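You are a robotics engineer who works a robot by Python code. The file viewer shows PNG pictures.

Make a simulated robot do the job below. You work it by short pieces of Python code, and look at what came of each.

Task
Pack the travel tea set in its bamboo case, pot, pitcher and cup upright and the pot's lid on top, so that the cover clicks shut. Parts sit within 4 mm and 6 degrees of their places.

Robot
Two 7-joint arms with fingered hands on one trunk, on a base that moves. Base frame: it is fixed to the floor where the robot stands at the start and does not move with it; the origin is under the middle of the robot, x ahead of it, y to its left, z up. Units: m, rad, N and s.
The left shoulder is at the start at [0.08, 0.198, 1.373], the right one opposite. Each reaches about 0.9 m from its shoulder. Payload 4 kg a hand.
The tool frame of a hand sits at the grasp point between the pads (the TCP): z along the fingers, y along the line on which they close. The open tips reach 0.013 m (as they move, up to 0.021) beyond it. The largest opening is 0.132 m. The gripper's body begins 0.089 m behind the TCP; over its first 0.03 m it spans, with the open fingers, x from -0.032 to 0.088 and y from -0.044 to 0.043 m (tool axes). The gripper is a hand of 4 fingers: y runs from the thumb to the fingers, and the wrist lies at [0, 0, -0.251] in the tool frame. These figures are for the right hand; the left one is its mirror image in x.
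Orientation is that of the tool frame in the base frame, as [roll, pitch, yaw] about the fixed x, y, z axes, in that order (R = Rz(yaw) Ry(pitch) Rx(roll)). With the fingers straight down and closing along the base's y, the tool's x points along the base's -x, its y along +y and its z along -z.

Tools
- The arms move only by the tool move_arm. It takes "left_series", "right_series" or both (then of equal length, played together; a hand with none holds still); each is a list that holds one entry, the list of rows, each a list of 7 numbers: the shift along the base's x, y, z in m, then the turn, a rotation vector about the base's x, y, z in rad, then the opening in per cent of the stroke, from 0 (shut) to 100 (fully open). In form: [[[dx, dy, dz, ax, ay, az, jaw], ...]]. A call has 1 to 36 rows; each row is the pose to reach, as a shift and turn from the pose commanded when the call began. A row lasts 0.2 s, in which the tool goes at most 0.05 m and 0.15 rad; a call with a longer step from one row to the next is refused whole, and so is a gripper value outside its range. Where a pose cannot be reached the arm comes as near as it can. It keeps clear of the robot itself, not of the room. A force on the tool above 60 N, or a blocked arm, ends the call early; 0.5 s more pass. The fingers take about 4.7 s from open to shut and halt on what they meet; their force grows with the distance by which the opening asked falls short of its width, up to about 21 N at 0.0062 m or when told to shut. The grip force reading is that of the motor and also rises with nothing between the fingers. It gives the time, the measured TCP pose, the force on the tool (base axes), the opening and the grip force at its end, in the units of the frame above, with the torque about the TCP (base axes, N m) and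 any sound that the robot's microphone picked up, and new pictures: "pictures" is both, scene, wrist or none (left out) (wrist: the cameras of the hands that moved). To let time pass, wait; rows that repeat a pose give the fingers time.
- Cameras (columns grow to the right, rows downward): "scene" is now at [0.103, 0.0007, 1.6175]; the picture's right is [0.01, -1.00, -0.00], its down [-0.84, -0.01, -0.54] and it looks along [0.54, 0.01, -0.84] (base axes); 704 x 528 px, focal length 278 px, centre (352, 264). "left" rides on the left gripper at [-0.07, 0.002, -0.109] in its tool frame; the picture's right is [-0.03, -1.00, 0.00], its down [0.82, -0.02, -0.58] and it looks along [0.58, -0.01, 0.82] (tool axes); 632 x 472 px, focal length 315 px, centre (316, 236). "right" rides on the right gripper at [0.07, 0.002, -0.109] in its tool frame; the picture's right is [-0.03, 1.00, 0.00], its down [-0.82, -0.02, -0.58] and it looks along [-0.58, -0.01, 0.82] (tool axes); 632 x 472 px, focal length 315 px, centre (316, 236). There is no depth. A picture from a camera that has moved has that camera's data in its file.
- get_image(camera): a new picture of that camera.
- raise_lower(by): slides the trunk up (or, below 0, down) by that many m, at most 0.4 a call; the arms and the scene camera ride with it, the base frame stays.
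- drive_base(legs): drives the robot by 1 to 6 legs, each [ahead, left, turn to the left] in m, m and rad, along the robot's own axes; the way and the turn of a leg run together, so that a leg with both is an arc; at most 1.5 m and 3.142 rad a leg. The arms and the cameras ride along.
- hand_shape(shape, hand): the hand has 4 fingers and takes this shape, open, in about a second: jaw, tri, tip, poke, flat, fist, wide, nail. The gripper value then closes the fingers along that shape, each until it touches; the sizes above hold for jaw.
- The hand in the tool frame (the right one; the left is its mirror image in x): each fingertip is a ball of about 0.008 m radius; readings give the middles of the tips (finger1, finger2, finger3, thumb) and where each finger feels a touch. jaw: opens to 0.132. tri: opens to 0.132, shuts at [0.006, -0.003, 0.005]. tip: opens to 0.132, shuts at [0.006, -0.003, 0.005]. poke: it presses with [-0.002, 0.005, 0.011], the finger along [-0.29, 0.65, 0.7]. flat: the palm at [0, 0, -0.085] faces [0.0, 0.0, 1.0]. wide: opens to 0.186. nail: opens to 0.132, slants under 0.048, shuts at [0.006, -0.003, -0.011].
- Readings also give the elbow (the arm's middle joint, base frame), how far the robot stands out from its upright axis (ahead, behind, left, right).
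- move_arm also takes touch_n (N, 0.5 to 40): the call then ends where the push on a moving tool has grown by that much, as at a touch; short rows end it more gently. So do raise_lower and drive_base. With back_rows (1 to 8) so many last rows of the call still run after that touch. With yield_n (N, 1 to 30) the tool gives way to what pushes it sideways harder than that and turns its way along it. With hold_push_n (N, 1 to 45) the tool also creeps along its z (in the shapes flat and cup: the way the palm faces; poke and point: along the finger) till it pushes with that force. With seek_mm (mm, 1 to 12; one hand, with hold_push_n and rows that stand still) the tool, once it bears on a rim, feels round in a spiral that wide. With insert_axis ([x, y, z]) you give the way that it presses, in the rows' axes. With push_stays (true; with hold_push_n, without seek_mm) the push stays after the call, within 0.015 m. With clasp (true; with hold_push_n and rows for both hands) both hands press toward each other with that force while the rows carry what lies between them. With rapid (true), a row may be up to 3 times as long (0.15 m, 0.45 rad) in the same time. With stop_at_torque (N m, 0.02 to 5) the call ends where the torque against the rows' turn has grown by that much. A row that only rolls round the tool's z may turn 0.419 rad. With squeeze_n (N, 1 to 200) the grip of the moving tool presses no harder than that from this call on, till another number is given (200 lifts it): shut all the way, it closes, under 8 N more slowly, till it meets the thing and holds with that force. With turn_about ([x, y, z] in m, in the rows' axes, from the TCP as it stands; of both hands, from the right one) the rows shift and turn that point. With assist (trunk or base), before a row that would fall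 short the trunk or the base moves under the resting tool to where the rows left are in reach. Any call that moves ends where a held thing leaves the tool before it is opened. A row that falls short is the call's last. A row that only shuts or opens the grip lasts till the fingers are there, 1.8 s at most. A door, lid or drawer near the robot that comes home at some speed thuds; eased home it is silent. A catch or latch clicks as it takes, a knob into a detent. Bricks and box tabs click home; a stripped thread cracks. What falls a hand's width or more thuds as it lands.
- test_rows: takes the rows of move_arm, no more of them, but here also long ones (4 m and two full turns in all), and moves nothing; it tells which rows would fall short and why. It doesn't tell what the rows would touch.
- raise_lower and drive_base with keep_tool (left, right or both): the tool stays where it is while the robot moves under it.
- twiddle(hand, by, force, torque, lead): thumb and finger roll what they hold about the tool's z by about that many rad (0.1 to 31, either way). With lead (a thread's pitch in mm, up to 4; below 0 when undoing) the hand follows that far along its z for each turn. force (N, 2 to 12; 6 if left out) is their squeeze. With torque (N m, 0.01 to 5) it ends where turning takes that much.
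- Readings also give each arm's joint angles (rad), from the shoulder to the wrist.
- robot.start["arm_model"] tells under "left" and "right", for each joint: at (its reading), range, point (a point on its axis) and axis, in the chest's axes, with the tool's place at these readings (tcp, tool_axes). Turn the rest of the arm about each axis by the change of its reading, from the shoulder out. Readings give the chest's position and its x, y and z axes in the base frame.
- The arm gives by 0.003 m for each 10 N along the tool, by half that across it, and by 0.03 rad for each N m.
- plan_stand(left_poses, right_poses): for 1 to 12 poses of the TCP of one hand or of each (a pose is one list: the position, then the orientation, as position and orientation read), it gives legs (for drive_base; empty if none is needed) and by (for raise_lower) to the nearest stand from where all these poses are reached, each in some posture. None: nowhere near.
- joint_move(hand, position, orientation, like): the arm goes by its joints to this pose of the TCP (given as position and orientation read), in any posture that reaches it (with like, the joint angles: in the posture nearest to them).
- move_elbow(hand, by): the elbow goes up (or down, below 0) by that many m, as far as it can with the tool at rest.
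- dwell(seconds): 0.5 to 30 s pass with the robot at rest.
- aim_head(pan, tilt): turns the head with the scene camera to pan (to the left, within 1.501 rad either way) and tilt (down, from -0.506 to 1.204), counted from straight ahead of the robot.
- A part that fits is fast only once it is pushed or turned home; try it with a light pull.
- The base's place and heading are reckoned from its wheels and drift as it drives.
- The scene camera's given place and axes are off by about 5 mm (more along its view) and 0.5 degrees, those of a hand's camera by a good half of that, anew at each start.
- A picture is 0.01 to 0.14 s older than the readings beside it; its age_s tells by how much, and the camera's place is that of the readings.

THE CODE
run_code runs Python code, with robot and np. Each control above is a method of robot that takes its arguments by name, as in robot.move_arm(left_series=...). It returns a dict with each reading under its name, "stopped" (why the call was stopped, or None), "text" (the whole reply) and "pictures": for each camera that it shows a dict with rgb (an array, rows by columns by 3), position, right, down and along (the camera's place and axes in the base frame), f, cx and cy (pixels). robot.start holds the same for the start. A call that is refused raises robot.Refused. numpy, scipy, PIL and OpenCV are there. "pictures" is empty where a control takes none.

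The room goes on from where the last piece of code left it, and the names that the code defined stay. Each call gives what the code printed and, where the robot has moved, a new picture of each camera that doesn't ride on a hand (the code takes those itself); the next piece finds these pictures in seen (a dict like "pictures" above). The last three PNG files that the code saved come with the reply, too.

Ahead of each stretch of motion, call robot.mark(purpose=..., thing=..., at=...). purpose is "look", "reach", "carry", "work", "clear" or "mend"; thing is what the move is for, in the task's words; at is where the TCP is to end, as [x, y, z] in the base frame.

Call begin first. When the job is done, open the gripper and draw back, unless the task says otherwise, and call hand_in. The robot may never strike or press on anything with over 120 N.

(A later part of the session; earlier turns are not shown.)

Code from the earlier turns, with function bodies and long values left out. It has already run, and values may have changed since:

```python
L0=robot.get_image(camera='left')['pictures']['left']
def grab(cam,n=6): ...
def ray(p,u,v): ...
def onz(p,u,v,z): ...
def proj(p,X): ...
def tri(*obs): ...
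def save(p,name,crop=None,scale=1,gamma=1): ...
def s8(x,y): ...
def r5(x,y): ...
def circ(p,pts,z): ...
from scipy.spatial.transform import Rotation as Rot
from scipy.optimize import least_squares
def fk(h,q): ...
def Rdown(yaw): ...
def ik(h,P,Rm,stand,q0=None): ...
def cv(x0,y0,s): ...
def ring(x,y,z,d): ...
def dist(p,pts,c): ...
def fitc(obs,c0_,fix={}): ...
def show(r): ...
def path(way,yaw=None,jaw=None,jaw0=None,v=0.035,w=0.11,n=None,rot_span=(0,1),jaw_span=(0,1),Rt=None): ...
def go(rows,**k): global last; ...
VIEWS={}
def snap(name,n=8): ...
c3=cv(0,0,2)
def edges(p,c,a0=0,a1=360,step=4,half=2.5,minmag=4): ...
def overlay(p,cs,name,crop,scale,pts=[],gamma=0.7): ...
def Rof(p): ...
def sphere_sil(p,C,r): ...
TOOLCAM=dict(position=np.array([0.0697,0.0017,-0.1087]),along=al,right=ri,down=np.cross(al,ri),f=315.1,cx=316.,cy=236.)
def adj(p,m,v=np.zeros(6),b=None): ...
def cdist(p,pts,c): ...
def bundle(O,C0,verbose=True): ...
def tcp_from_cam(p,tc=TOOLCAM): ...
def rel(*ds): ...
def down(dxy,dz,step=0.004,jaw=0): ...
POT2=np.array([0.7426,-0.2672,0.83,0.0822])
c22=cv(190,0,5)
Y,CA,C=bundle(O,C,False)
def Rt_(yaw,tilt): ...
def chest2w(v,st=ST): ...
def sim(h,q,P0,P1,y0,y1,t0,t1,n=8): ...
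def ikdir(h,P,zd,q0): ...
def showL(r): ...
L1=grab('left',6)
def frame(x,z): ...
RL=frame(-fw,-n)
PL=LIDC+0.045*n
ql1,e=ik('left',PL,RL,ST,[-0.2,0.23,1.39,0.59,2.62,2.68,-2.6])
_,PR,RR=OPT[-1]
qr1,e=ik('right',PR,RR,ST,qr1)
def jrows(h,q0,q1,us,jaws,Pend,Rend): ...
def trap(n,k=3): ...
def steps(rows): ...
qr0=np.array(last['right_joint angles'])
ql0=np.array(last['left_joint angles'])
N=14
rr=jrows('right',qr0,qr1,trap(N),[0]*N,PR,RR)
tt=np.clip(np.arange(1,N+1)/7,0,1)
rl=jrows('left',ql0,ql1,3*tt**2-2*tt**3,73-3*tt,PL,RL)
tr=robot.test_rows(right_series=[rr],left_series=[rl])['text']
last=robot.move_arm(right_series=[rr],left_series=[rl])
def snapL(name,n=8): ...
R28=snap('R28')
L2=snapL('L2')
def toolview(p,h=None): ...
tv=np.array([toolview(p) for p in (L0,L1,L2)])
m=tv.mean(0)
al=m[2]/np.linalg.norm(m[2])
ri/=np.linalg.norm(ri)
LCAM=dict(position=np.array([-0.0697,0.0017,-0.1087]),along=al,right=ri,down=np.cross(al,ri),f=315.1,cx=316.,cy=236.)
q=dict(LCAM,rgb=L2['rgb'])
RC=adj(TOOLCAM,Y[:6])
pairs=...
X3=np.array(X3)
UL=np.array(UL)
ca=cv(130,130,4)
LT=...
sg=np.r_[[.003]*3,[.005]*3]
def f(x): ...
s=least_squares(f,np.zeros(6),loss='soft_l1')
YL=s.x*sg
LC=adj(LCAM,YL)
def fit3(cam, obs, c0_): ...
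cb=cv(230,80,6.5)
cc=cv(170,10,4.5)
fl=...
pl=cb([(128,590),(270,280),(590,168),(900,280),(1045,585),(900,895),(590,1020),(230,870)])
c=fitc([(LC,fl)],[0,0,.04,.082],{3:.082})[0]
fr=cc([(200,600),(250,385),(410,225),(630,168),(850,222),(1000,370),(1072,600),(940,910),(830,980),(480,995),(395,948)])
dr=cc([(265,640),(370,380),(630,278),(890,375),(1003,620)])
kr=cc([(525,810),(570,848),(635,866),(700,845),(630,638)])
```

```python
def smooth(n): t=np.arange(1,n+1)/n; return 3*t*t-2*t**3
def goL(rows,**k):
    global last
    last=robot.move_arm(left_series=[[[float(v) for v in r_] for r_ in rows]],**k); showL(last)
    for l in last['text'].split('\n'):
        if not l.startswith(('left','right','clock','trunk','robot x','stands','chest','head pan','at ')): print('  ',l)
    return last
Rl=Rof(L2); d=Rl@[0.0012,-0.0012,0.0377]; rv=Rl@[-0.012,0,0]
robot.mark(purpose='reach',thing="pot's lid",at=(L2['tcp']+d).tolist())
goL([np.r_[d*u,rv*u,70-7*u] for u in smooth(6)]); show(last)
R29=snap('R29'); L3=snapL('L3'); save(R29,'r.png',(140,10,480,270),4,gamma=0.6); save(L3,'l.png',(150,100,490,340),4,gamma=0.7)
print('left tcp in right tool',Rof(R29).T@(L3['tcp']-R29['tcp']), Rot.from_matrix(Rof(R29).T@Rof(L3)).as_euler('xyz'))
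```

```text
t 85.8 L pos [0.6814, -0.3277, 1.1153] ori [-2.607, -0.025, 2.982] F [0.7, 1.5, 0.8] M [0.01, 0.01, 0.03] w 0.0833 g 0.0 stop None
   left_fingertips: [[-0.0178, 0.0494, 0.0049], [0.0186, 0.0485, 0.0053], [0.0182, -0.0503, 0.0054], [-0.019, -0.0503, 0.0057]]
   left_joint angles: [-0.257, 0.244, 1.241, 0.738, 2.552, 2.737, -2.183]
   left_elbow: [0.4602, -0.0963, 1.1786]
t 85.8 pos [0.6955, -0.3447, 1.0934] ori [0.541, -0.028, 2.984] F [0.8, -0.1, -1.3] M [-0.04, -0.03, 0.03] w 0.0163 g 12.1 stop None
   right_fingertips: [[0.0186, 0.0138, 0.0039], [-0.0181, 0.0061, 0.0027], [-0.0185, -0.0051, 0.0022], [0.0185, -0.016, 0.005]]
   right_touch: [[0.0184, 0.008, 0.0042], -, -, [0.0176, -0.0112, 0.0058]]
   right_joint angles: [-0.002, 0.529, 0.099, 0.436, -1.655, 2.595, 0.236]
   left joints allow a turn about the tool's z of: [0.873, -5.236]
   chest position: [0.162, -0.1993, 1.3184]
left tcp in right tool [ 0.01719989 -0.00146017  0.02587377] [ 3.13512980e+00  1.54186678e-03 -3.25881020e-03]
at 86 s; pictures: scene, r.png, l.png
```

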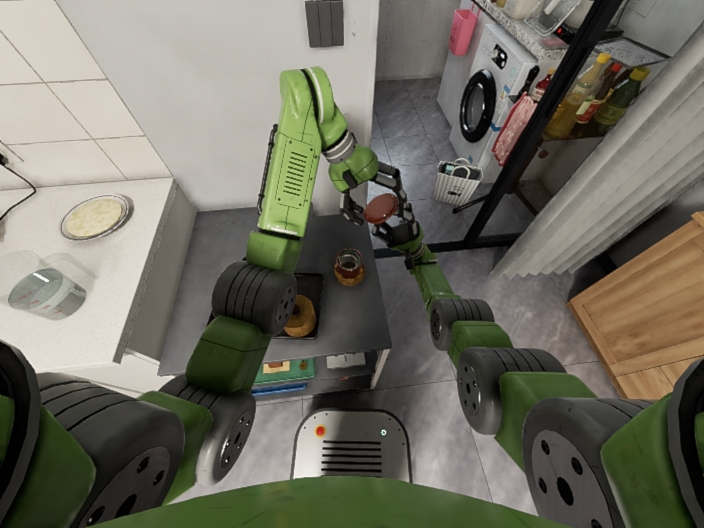

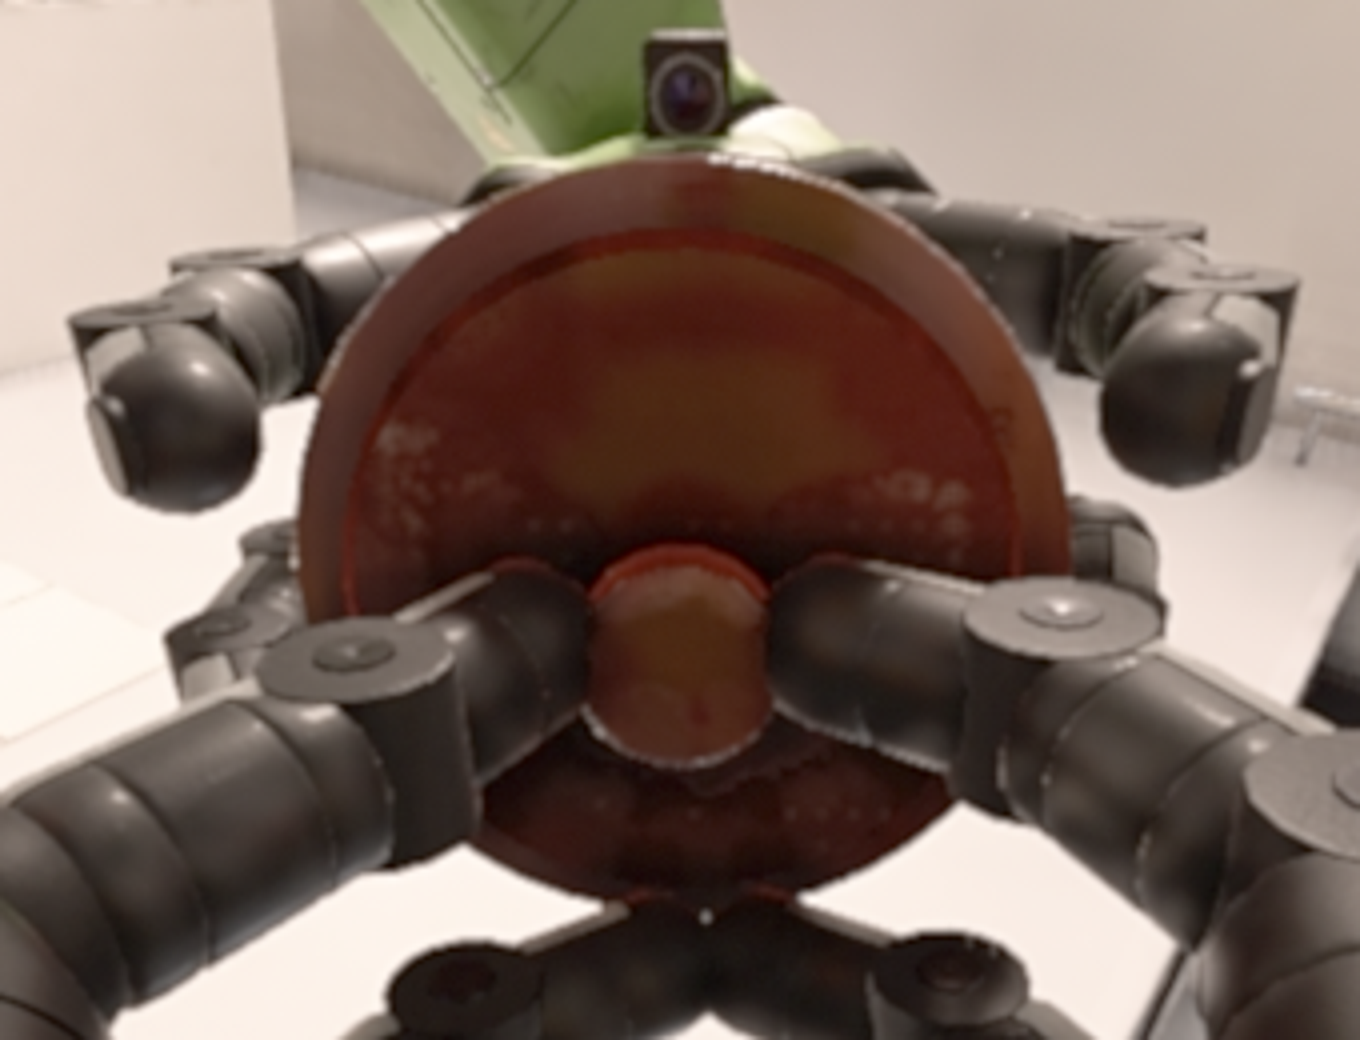

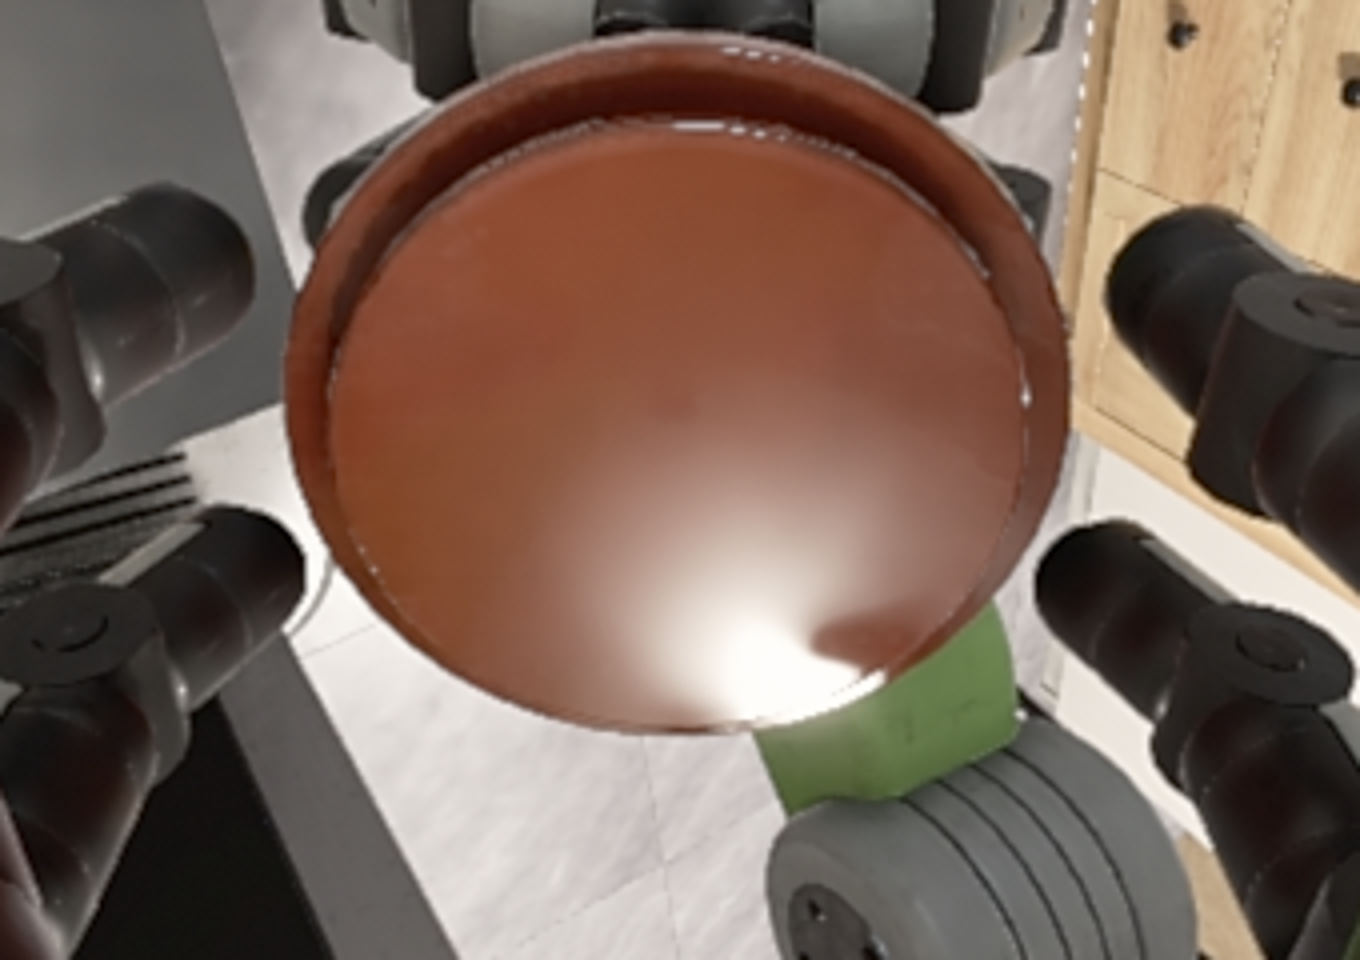

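```python
cl=cv(150,100,4); cr=cv(140,10,4)
fl=cl([(283,385),(313,250),(440,100),(680,29),(935,113),(1045,250),(1073,390),(995,600),(885,688),(680,737),(480,690),(335,560)])
print('L flange',fit3(LC,[(fl,.082,0)],[0,0,.005]),fitc([(LC,fl)],[0,0,.005,.082],{3:.082}), fitc([(LC,fl[6:]+fl[:1])],[0,0,.005,.082],{3:.082}))
pl=cl([(330,420),(430,205),(680,118),(930,200),(1030,420),(378,575),(880,678)])
print('L plug',fitc([(LC,pl)],[0,0,0,.07],{3:.0709}))
for z in (0.019,0.021,0.023):
    a,b=[onz(RC,u,v,z) for u,v in cr([(172,425),(1188,400)])]; print(z,a.round(4),b.round(4),'span',np.linalg.norm(a-b).round(4))
```

```text
L flange (array([ 0.    , -0.0004,  0.0056,  0.0167,  0.0477]), np.float64(0.22)) (array([-0.0002, -0.0006,  0.0043,  0.082 ]), 0.96) (array([ 0.0014, -0.0007,  0.0053,  0.082 ]), 0.35)
L plug (array([-0.0001, -0.0008,  0.0001,  0.0709]), 0.87)
0.019 [ 0.0365 -0.0509  0.019 ] [0.036  0.0477 0.019 ] span 0.0986
0.021 [ 0.036  -0.0517  0.021 ] [0.0355 0.0484 0.021 ] span 0.1001
0.023 [ 0.0356 -0.0525  0.023 ] [0.035  0.0492 0.023 ] span 0.1017
at 86 s; pictures: none, as the robot has not moved
```

```python
goL([[0,0,0,0,0,0,0]],squeeze_n=10); show(last)
R30=snap('R30'); L4=snapL('L4'); save(R30,'r.png',(140,10,480,270),4,gamma=0.6); save(L4,'l.png',(150,100,490,340),4,gamma=0.7)
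```

```text
t 87.3 L pos [0.6814, -0.3274, 1.1153] ori [-2.607, -0.025, 2.983] F [-1.1, 0.2, 0.2] M [0.03, -0.01, 0.0] w 0.0684 g 10.2 stop None
   left_mean force: [-0.16, 0.48, -0.02]
   left_fingertips: [[-0.0178, 0.0421, 0.0045], [0.0185, 0.0414, 0.005], [0.018, -0.0427, 0.0046], [-0.0187, -0.043, 0.0053]]
   left_touch: [[-0.0158, 0.0377, 0.0044], [0.0161, 0.0364, 0.0043], [0.0157, -0.0391, 0.0051], [-0.0169, -0.038, 0.005]]
   left_joint angles: [-0.257, 0.243, 1.241, 0.738, 2.552, 2.735, -2.185]
   left_elbow: [0.461, -0.0965, 1.1795]
t 87.3 pos [0.6951, -0.3444, 1.0923] ori [0.539, -0.028, 2.984] F [0.4, -0.9, 0.1] M [0.0, 0.03, 0.01] w 0.0162 g 12.0 stop None
   right_mean force: [0.16, -0.07, -0.81]
   right_fingertips: [[0.0186, 0.0138, 0.0039], [-0.0181, 0.0061, 0.0027], [-0.0185, -0.0051, 0.0022], [0.019, -0.016, 0.0051]]
   right_touch: [[0.0181, 0.0078, 0.0041], -, -, [0.0184, -0.0114, 0.0047]]
   right_joint angles: [-0.002, 0.529, 0.101, 0.435, -1.653, 2.594, 0.237]
   left joints allow a turn about the tool's z of: [0.873, -5.236]
   chest position: [0.1619, -0.1993, 1.3183]
at 87 s; pictures: scene, r.png, l.png
```

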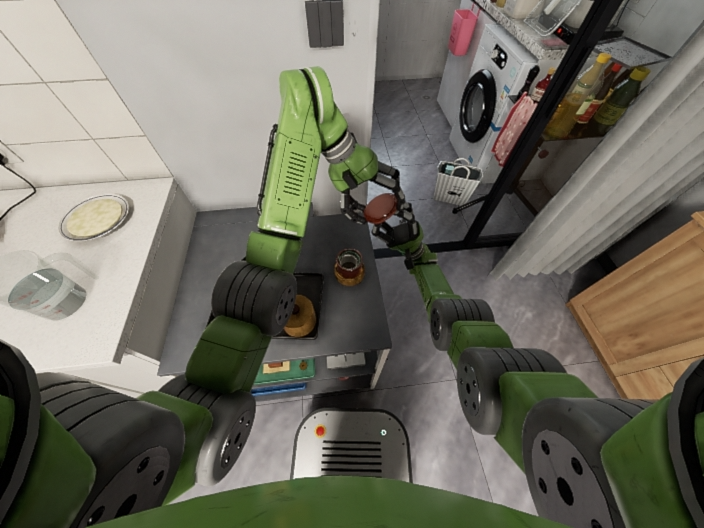

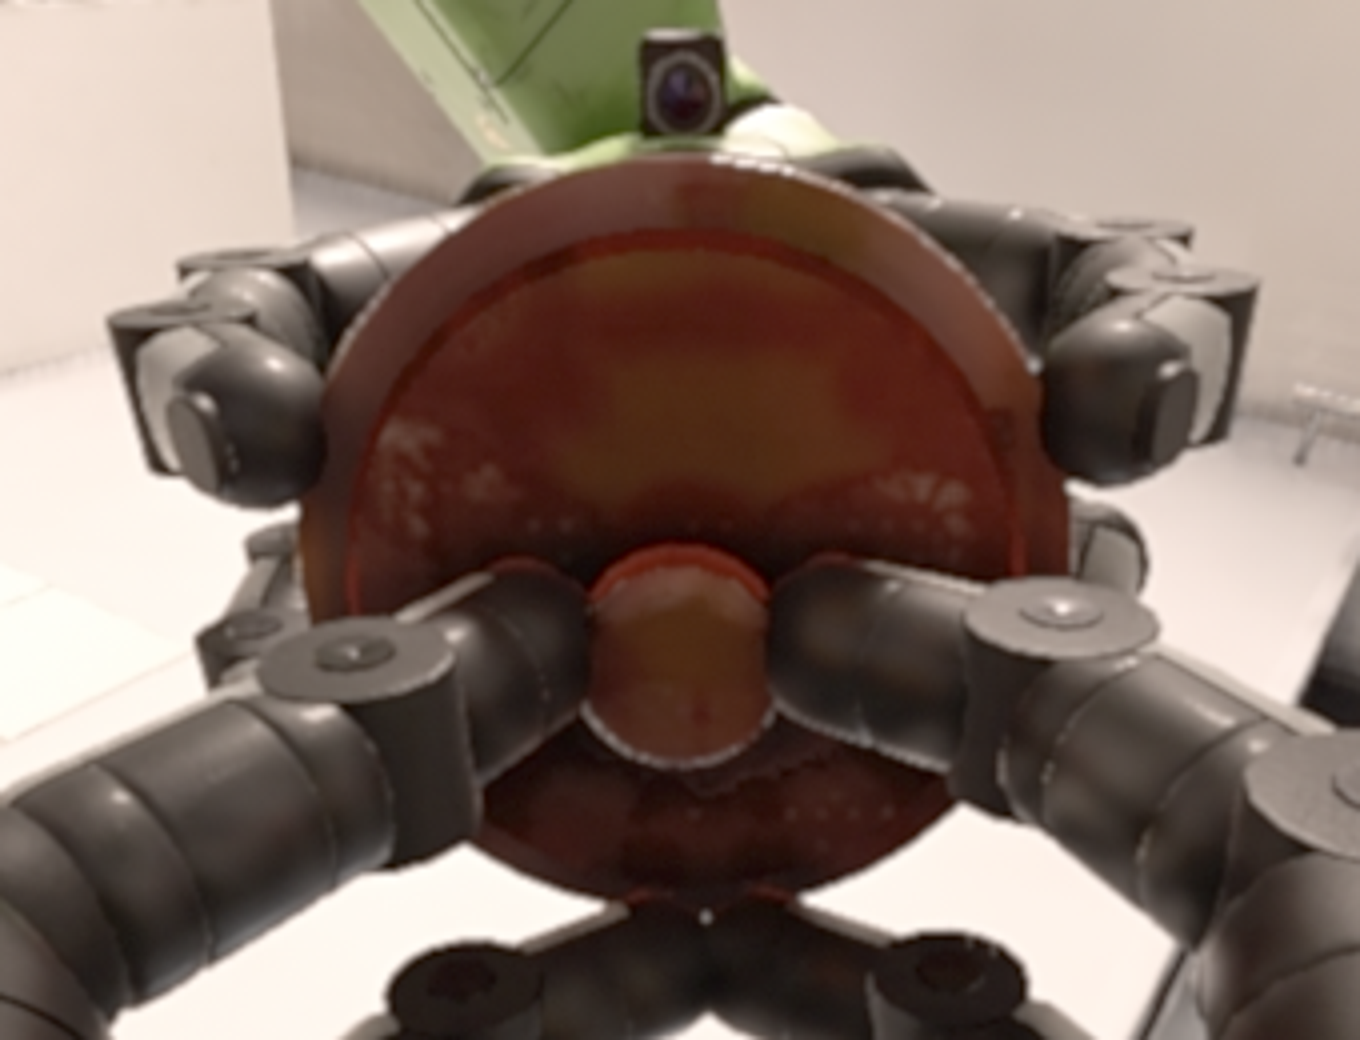

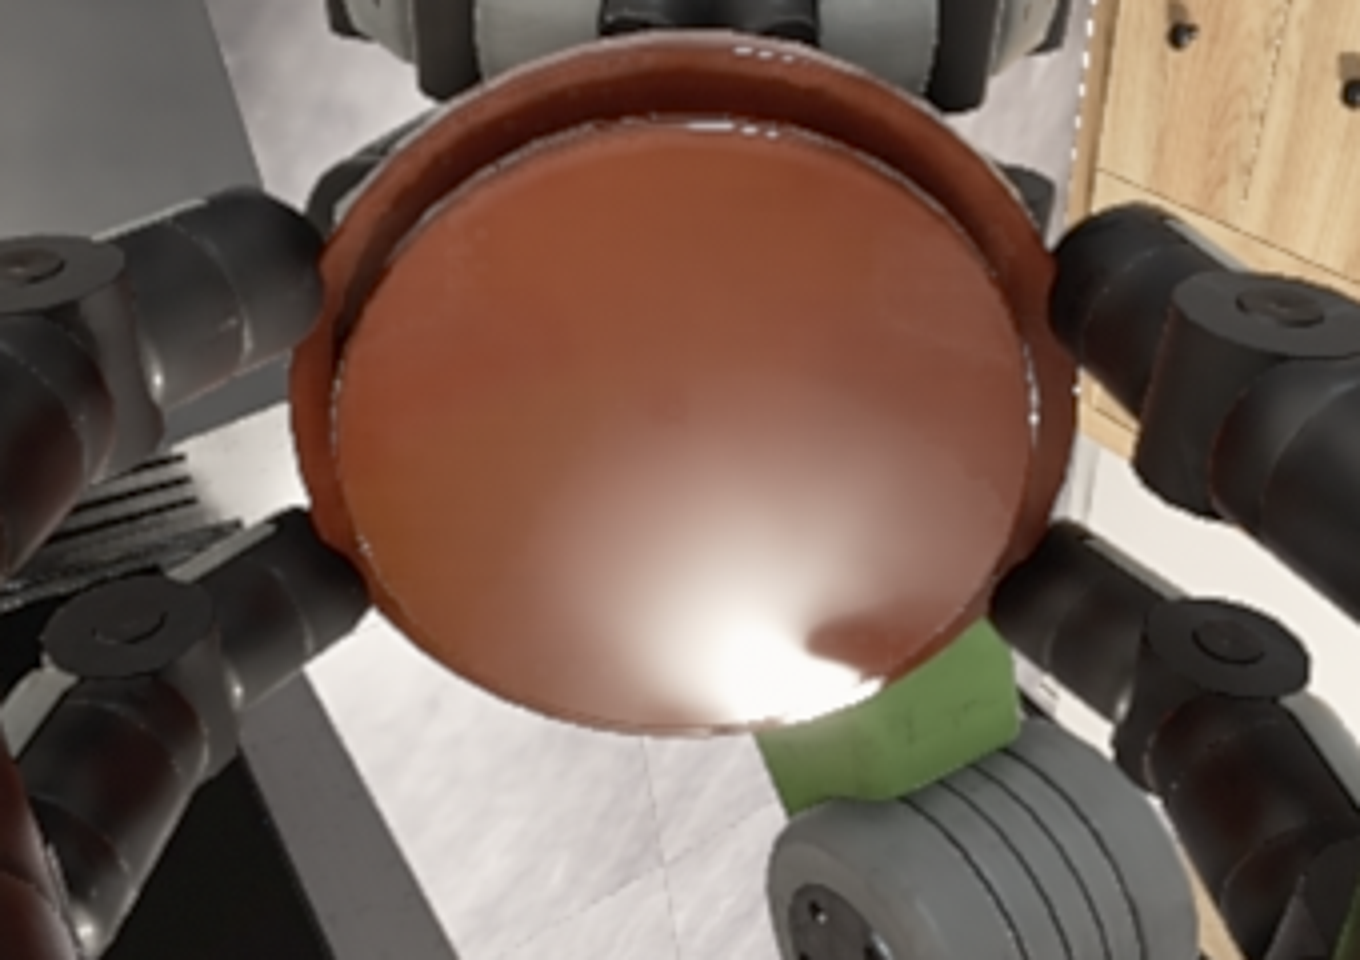

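```python
nr=Rof(R30)[:,2]
rows=[[0,0,0,0,0,0,22]]+[[float(v) for v in np.r_[-nr*0.035*u,0,0,0,22+8*u]] for u in smooth(4)]
tr=robot.test_rows(right_series=[rows])['text']; print(tr); assert tr.startswith('every')
robot.mark(purpose='clear',thing="pot's lid",at=(R30['tcp']-nr*0.035).tolist())
go(rows); showL(last)
R31=snap('R31'); L5=snapL('L5'); save(R31,'r.png',(140,10,480,270),4,gamma=0.6); save(L5,'l.png',None,2,gamma=0.7)
```

```text
right hand would fall short: row 3, 4, 5 (row 3: joint 6 at its end (1 is at the shoulder); short by 0.005 m and 0.0 rad; the last pose is in reach with the trunk moved by -0.1 m; with assist the robot looks for a place from which the rows are in reach)
right fingertips at the last pose, as now bent (base frame): [[0.673, -0.368, 1.074], [0.709, -0.369, 1.068], [0.711, -0.359, 1.061], [0.676, -0.343, 1.06]]
Traceback (most recent call last):
  File "code58", line 4, in <module>
    tr=robot.test_rows(right_series=[rows])['text']; print(tr); assert tr.startswith('every')
                                                                       ~~~~~~~~~~~~~^^^^^^^^^
AssertionError
at 87 s; pictures: scene
```

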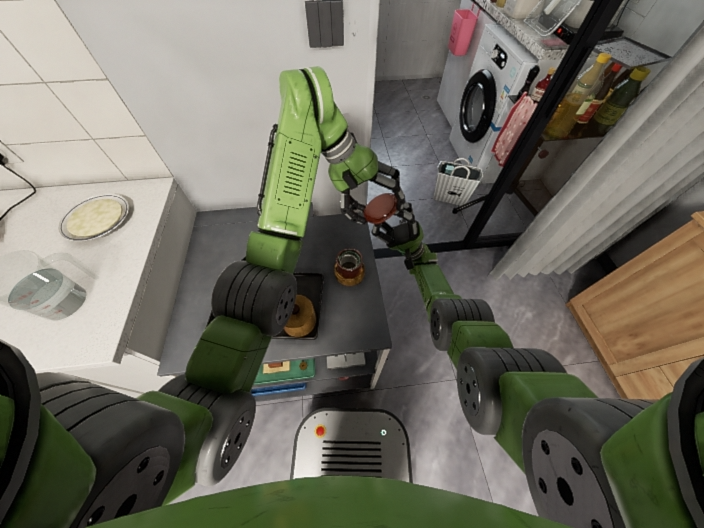

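```python
rows=[[0,0,0,0,0,0,22]]+[[0,0,0,0,0,0,float(22+8*u)] for u in smooth(4)]
rl=[[0,0,0,0,0,0,0]]+[[float(v) for v in np.r_[nr*0.033*u,0,0,0,0]] for u in smooth(4)]
tr=robot.test_rows(right_series=[rows],left_series=[rl])['text']; print(tr); assert tr.startswith('every')
robot.mark(purpose='carry',thing="pot's lid",at=(L4['tcp']+nr*0.033).tolist())
last=robot.move_arm(right_series=[rows],left_series=[rl]); show(last); showL(last)
R31=snap('R31'); L5=snapL('L5'); save(R31,'r.png',(140,10,480,270),4,gamma=0.6); save(L5,'l.png',None,2,gamma=0.7)
```

```text
every row is in reach
left fingertips at the last pose, as now bent (base frame): [[0.707, -0.28, 1.118], [0.672, -0.275, 1.119], [0.661, -0.346, 1.162], [0.697, -0.352, 1.161]]
right fingertips at the last pose, as now bent (base frame): [[0.677, -0.351, 1.104], [0.713, -0.351, 1.098], [0.714, -0.341, 1.091], [0.679, -0.325, 1.09]]
t 89.6 pos [0.6951, -0.3441, 1.0923] ori [0.539, -0.028, 2.984] F [0.2, 0.2, -0.4] M [-0.03, 0.01, -0.04] w 0.041 g 0.1 stop None
   right_fingertips: [[0.0174, 0.0279, 0.0053], [-0.0182, 0.0278, 0.0044], [-0.0188, -0.0281, 0.0047], [0.0195, -0.0282, 0.0054]]
   right_joint angles: [-0.002, 0.529, 0.101, 0.435, -1.653, 2.594, 0.237]
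   left joints allow a turn about the tool's z of: [0.873, -5.236]
   right joints allow a turn about the tool's z of: [2.967, -3.316]
   chest position: [0.162, -0.1991, 1.3183]
t 89.6 L pos [0.686, -0.3085, 1.1433] ori [-2.607, -0.025, 2.983] F [0.3, 0.6, -0.5] M [0.0, 0.0, -0.02] w 0.0684 g 9.6 stop None
   left_fingertips: [[-0.018, 0.0412, 0.0053], [0.0185, 0.0414, 0.005], [0.018, -0.0427, 0.0046], [-0.0187, -0.043, 0.0053]]
   left_touch: [[-0.0162, 0.0371, 0.0056], [0.0156, 0.0359, 0.0049], [0.0155, -0.0389, 0.0048], [-0.0172, -0.0373, 0.005]]
   left_joint angles: [-0.22, 0.269, 1.356, 0.611, 2.482, 2.827, -2.285]
   left_elbow: [0.4636, -0.0885, 1.2011]
at 90 s; pictures: scene, r.png, l.png
```

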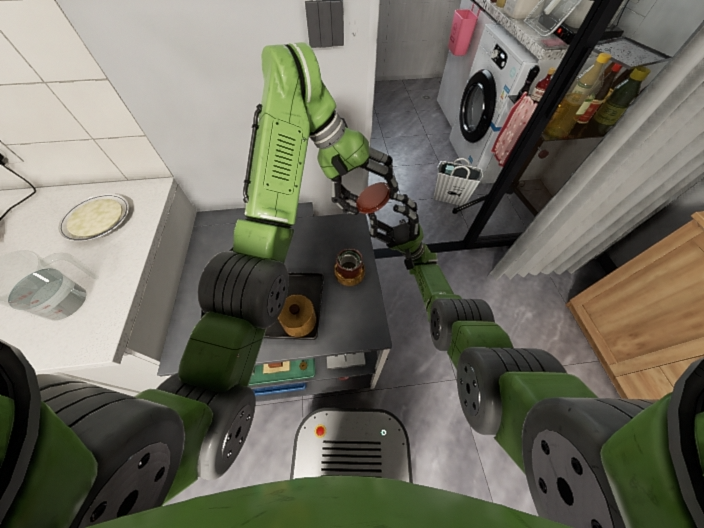

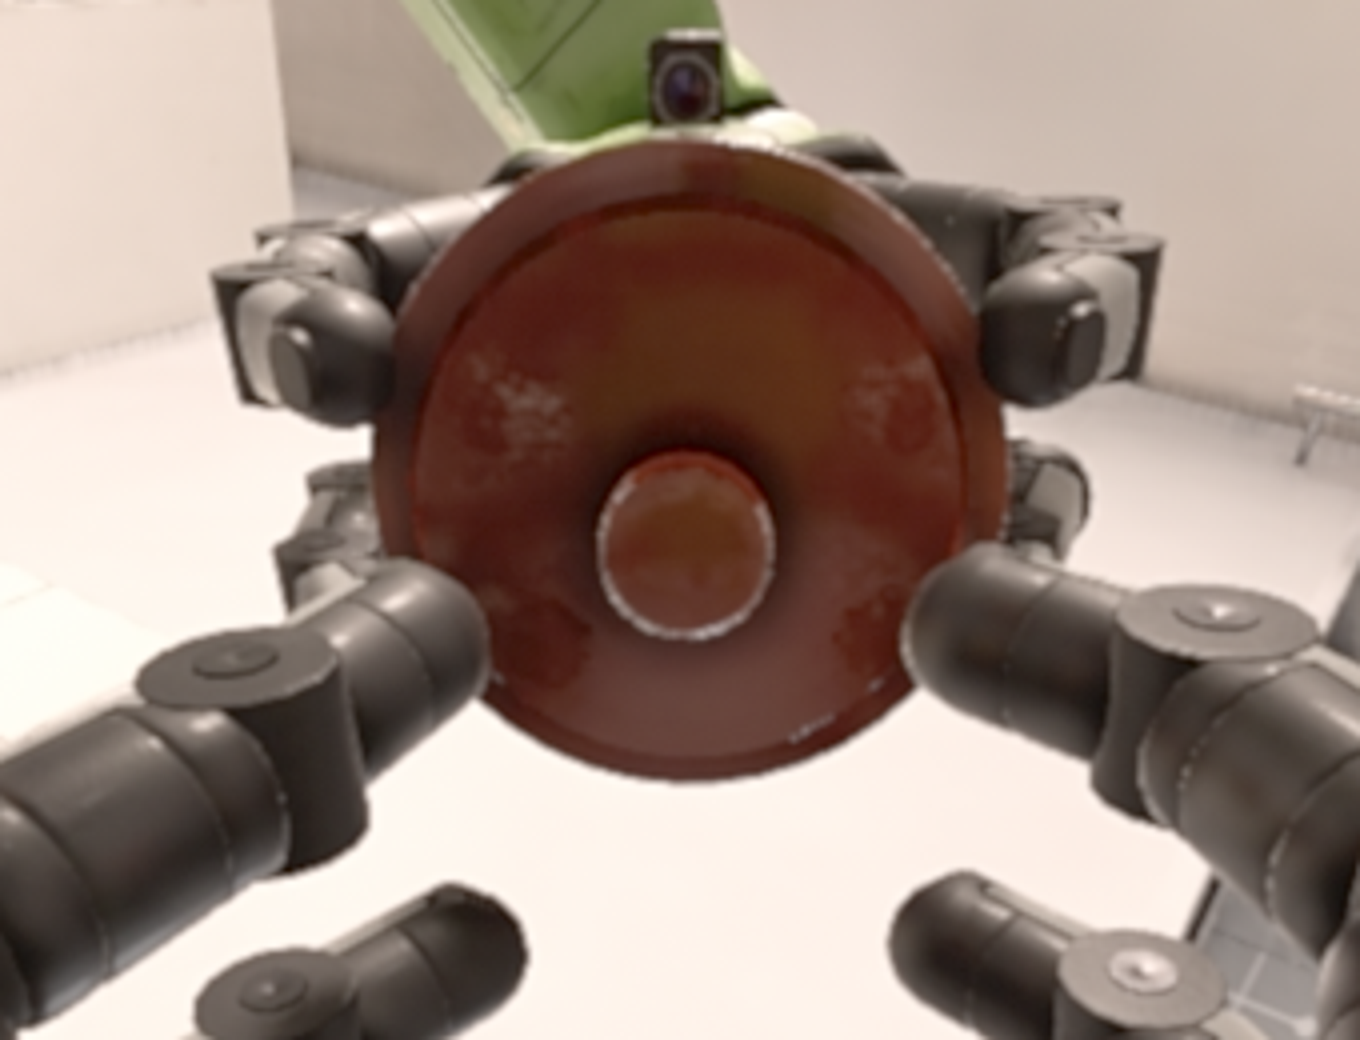

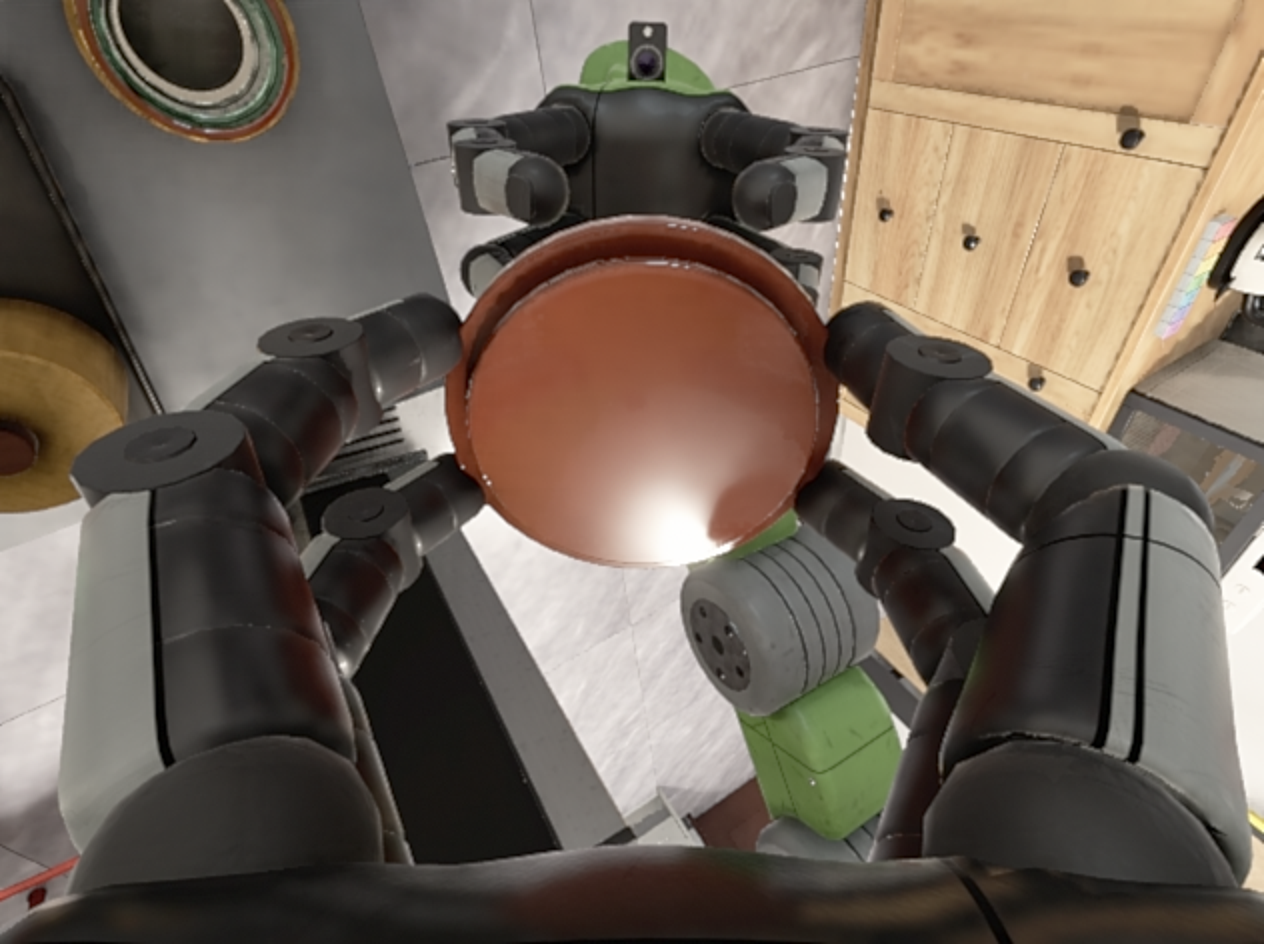

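```python
p=adj(L5,YL)
print('pot from L5',fitc([(p,c3([(80,3),(115,80),(160,125),(220,142),(275,120),(299,60),(283,3)]))],POT2,{2:.8297}))
pl1=adj(L1,YL)
print('cover from L1',fitc([(pl1,c3([(331,60),(360,170),(430,243),(500,262),(580,236),(636,110),(610,3),(339,3)]))],C['cov'],{2:.8268}),fitc([(pl1,c3([(430,110),(518,118),(470,66),(482,166)]))],C['covknob'],{2:.8424}))
ST=(0.162,-0.1991,-0.144,1.3183)
qr0=np.array(last['right_joint angles']); ql0=np.array(last['left_joint angles'])
z=np.array([0.95,0.15,0.15]); z/=np.linalg.norm(z); x=np.array([0.1,-1,0.35]); x-=z*(z@x); x/=np.linalg.norm(x)
RP=frame(x,z); PP=np.array([0.69,-0.53,0.925])
for q0 in ([0.5,-0.8,0.9,1.1,-1.0,0.8,-1.5],[0.5,-0.8,0.9,1.1,-2,0.8,2]):
    qp,e=ik('right',PP,RP,ST,q0); print(qp.round(2),e)
qp,e=ik('right',PP,RP,ST,[0.5,-0.8,0.9,1.1,-1.0,0.8,-1.5])
for u in (0,.05,.1,.2,.4,.6,.8,1):
    p_,R_,pts=fk('right',qr0+(qp-qr0)*u); P=chest2w(p_); print(u,P.round(3),'along n',round((P-R31['tcp'])@nr,3),'wrist',chest2w(pts[5]).round(2),'elbow',chest2w(pts[3]).round(2),'cam',chest2w(p_+R_@[.088,0,-.109]).round(2))
cam=dict(TOOLCAM,position=PP+RP@TOOLCAM['position'],right=RP@TOOLCAM['right'],down=RP@TOOLCAM['down'],along=RP@TOOLCAM['along'])
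print(proj(cam,[[.742,-.267,.77],[.742,-.267,.86],[.59,-.096,.8]]))
```

```text
pot from L5 (array([ 0.7408, -0.2684,  0.8297,  0.0827]), 0.98)
cover from L1 (array([ 0.5923, -0.0949,  0.8268,  0.1005]), 0.47) (array([ 0.5917, -0.0941,  0.8424,  0.0274]), 0.04)
[ 0.47 -0.42  0.64  1.06 -1.37  1.03 -2.72] 3.917161952706191e-06
[ 0.42 -0.53  1.36  0.06 -1.13  1.3   2.97] 0.019744225265347883
0 [ 0.692 -0.348  1.097] along n 0.002 wrist [ 0.67 -0.48  0.88] elbow [ 0.42 -0.44  1.06] cam [ 0.59 -0.39  1.01]
0.05 [ 0.691 -0.348  1.086] along n -0.008 wrist [ 0.66 -0.48  0.88] elbow [ 0.41 -0.44  1.05] cam [ 0.59 -0.38  0.99]
0.1 [ 0.69  -0.348  1.075] along n -0.018 wrist [ 0.65 -0.49  0.87] elbow [ 0.4  -0.44  1.05] cam [ 0.6  -0.37  0.97]
0.2 [ 0.692 -0.351  1.053] along n -0.038 wrist [ 0.63 -0.51  0.87] elbow [ 0.38 -0.45  1.04] cam [ 0.62 -0.36  0.94]
0.4 [ 0.699 -0.37   1.01 ] along n -0.083 wrist [ 0.58 -0.54  0.86] elbow [ 0.33 -0.45  1.02] cam [ 0.66 -0.39  0.88]
0.6 [ 0.706 -0.409  0.973] along n -0.133 wrist [ 0.54 -0.56  0.86] elbow [ 0.29 -0.44  1.01] cam [ 0.69 -0.48  0.86]
0.8 [ 0.705 -0.465  0.945] along n -0.186 wrist [ 0.49 -0.57  0.87] elbow [ 0.25 -0.43  1.01] cam [ 0.65 -0.58  0.88]
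1 [ 0.686 -0.534  0.927] along n -0.239 wrist [ 0.44 -0.57  0.89] elbow [ 0.21 -0.41  1.01] cam [ 0.59 -0.63  0.94]
[[388.48035559 408.5975879 ]
 [312.79408858 383.2548659 ]
 [293.78140415 590.82580271]]
at 90 s; pictures: none, as the robot has not moved
```

```python
az=np.radians(27); el=np.radians(-4); z=np.array([np.cos(az)*np.cos(el),np.sin(az)*np.cos(el),np.sin(el)]); x=np.array([0,0,1.]); x-=z*(z@x); x/=np.linalg.norm(x)
RP=frame(x,z); PP=np.array([0.60,-0.50,0.84])
qp,e=ik('right',PP,RP,ST,[0.6,-0.5,0.6,1.1,-1.8,1.4,-0.5]); print(qp.round(2),e)
for u in (0,.05,.1,.2,.4,.6,.8,1):
    p_,R_,pts=fk('right',qr0+(qp-qr0)*u); P=chest2w(p_); print(u,P.round(3),'along n',round((P-R31['tcp'])@nr,3),'wrist',chest2w(pts[5]).round(2),'elbow',chest2w(pts[3]).round(2),'cam',chest2w(p_+R_@[.088,0,-.109]).round(2))
cam=dict(TOOLCAM,position=PP+RP@TOOLCAM['position'],right=RP@TOOLCAM['right'],down=RP@TOOLCAM['down'],along=RP@TOOLCAM['along'])
print(proj(cam,[[.742,-.267,.77],[.742,-.267,.86],[.59,-.096,.8]]))
YAWL=2.9
PL=np.array([0.7418,-0.2675,0.875]); ql1,e=ik('left',PL,Rdown(YAWL),ST,[-.35,.25,.7,.8,2.35,2.2,-2.1]); print(ql1.round(2),e)
N=24
rr=jrows('right',qr0,qp,np.r_[trap(16),[1]*8],[30]*N,0,0)
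rl=jrows('left',ql0,ql1,np.r_[[0]*6,trap(18,5)],[0]*N,0,0)
print(steps(rr),steps(rl))
for a,b in list(zip(rr,rl))[::3]: print((R31['tcp']+a[:3]).round(3),(L5['tcp']+b[:3]).round(3))
print(robot.test_rows(right_series=[rr],left_series=[rl])['text'])
```

```text
[ 0.76 -0.56  1.07  0.51 -2.02  1.63  2.11] 5.565326480694893e-06
0 [ 0.692 -0.348  1.097] along n 0.002 wrist [ 0.67 -0.48  0.88] elbow [ 0.42 -0.44  1.06] cam [ 0.59 -0.39  1.01]
0.05 [ 0.689 -0.353  1.084] along n -0.013 wrist [ 0.65 -0.49  0.88] elbow [ 0.41 -0.44  1.06] cam [ 0.59 -0.4   1.  ]
0.1 [ 0.686 -0.359  1.07 ] along n -0.028 wrist [ 0.64 -0.51  0.87] elbow [ 0.4  -0.45  1.05] cam [ 0.58 -0.41  0.99]
0.2 [ 0.68  -0.37   1.042] along n -0.058 wrist [ 0.61 -0.53  0.86] elbow [ 0.38 -0.46  1.04] cam [ 0.57 -0.43  0.99]
0.4 [ 0.666 -0.396  0.986] along n -0.12 wrist [ 0.55 -0.57  0.85] elbow [ 0.33 -0.47  1.03] cam [ 0.54 -0.46  0.97]
0.6 [ 0.649 -0.427  0.932] along n -0.184 wrist [ 0.49 -0.6   0.84] elbow [ 0.29 -0.46  1.03] cam [ 0.53 -0.49  0.96]
0.8 [ 0.626 -0.463  0.883] along n -0.246 wrist [ 0.43 -0.61  0.85] elbow [ 0.25 -0.45  1.04] cam [ 0.52 -0.52  0.95]
1 [ 0.596 -0.504  0.842] along n -0.306 wrist [ 0.37 -0.62  0.86] elbow [ 0.22 -0.43  1.05] cam [ 0.5  -0.55  0.94]
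[[190.03079515 150.9741628 ]
 [163.64719186  61.1208281 ]
 [-73.44774705 152.56216189]]
[-0.35  0.41  0.62  0.71  2.38  2.17 -2.08] 6.349154387034434e-07
(np.float64(0.025), np.float64(0.149), np.float64(0.153)) (np.float64(0.023), np.float64(0.042), np.float64(0.042))
[ 0.694 -0.346  1.087] [ 0.686 -0.308  1.143]
[ 0.682 -0.366  1.041] [ 0.686 -0.308  1.143]
[ 0.666 -0.397  0.977] [ 0.687 -0.308  1.14 ]
[ 0.644 -0.434  0.917] [ 0.699 -0.307  1.107]
[ 0.615 -0.479  0.864] [ 0.717 -0.301  1.045]
[ 0.596 -0.504  0.842] [ 0.73  -0.293  0.982]
[ 0.596 -0.504  0.842] [ 0.737 -0.282  0.923]
[ 0.596 -0.504  0.842] [ 0.739 -0.274  0.886]
every row is in reach
left fingertips at the last pose, as now bent (base frame): [[0.765, -0.238, 0.872], [0.731, -0.229, 0.872], [0.71, -0.311, 0.872], [0.746, -0.32, 0.872]]
right fingertips at the last pose, as now bent (base frame): [[0.615, -0.526, 0.86], [0.613, -0.527, 0.824], [0.587, -0.477, 0.824], [0.59, -0.476, 0.861]]
at 90 s; pictures: scene
```

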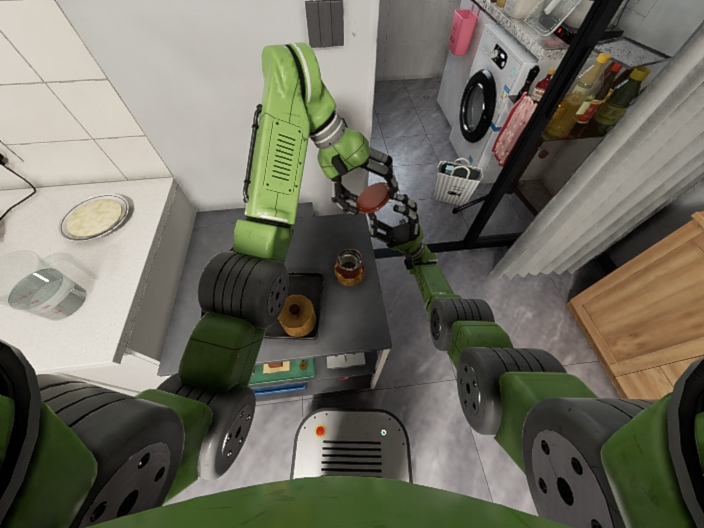

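```python
def chest2w(v): return Rot.from_euler('z',ST[2]).as_matrix()@np.array(v,float)+[ST[0],ST[1],ST[3]]
PP=np.array([0.60,-0.505,0.815]); qp,e=ik('right',PP,RP,ST,qp)
N=24
rr=jrows('right',qr0,qp,np.r_[trap(19),[1]*5],[30]*N,0,0)
rl=jrows('left',ql0,ql1,np.r_[[0]*6,trap(18,5)],[0]*N,0,0)
print(steps(rr),steps(rl)); tr=robot.test_rows(right_series=[rr],left_series=[rl])['text']; assert tr.startswith('every'),tr
robot.mark(purpose='carry',thing="pot's lid",at=[0.7418,-0.2675,0.84])
last=robot.move_arm(right_series=[rr],left_series=[rl]); show(last); showL(last)
R32=snap('R32'); L6=snapL('L6'); overlay(adj(R32,Y[:6]),[POT2,C['case']],'r.png',(90,0,270,170),6); overlay(adj(L6,YL),[POT2,C['case']],'l.png',(190,20,450,300),4.5)
```

```text
(np.float64(0.022), np.float64(0.121), np.float64(0.124)) (np.float64(0.023), np.float64(0.042), np.float64(0.042))
t 95.0 pos [0.5987, -0.5047, 0.8159] ori [3.14, -1.503, 0.477] F [-0.2, 0.2, -1.2] M [0.01, -0.01, 0.02] w 0.0415 g 0.0 stop None
   right_fingertips: [[0.0174, 0.0279, 0.0053], [-0.0182, 0.0278, 0.0044], [-0.0188, -0.0281, 0.0047], [0.0195, -0.0282, 0.0054]]
   right_joint angles: [0.766, -0.447, 0.976, 0.422, -2.014, 1.653, 2.023]
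   left joints allow a turn about the tool's z of: [1.047, -5.061]
   right joints allow a turn about the tool's z of: [1.047, -5.236]
   chest position: [0.1605, -0.1997, 1.3199]
t 95.0 L pos [0.7406, -0.2689, 0.8743] ori [-3.141, -0.001, 2.897] F [0.8, 0.0, -1.3] M [-0.01, 0.03, 0.01] w 0.0685 g 10.5 stop None
   left_fingertips: [[-0.018, 0.0412, 0.0053], [0.0185, 0.0414, 0.005], [0.018, -0.0427, 0.0046], [-0.018, -0.0426, 0.0052]]
   left_touch: [[-0.0161, 0.037, 0.005], [0.0156, 0.0355, 0.0065], [0.0164, -0.0387, 0.0046], [-0.0166, -0.0383, 0.0052]]
   left_joint angles: [-0.349, 0.382, 0.712, 0.623, 2.414, 2.119, -2.051]
   left_elbow: [0.4676, -0.1211, 1.117]
at 95 s; pictures: scene, r.png, l.png
```

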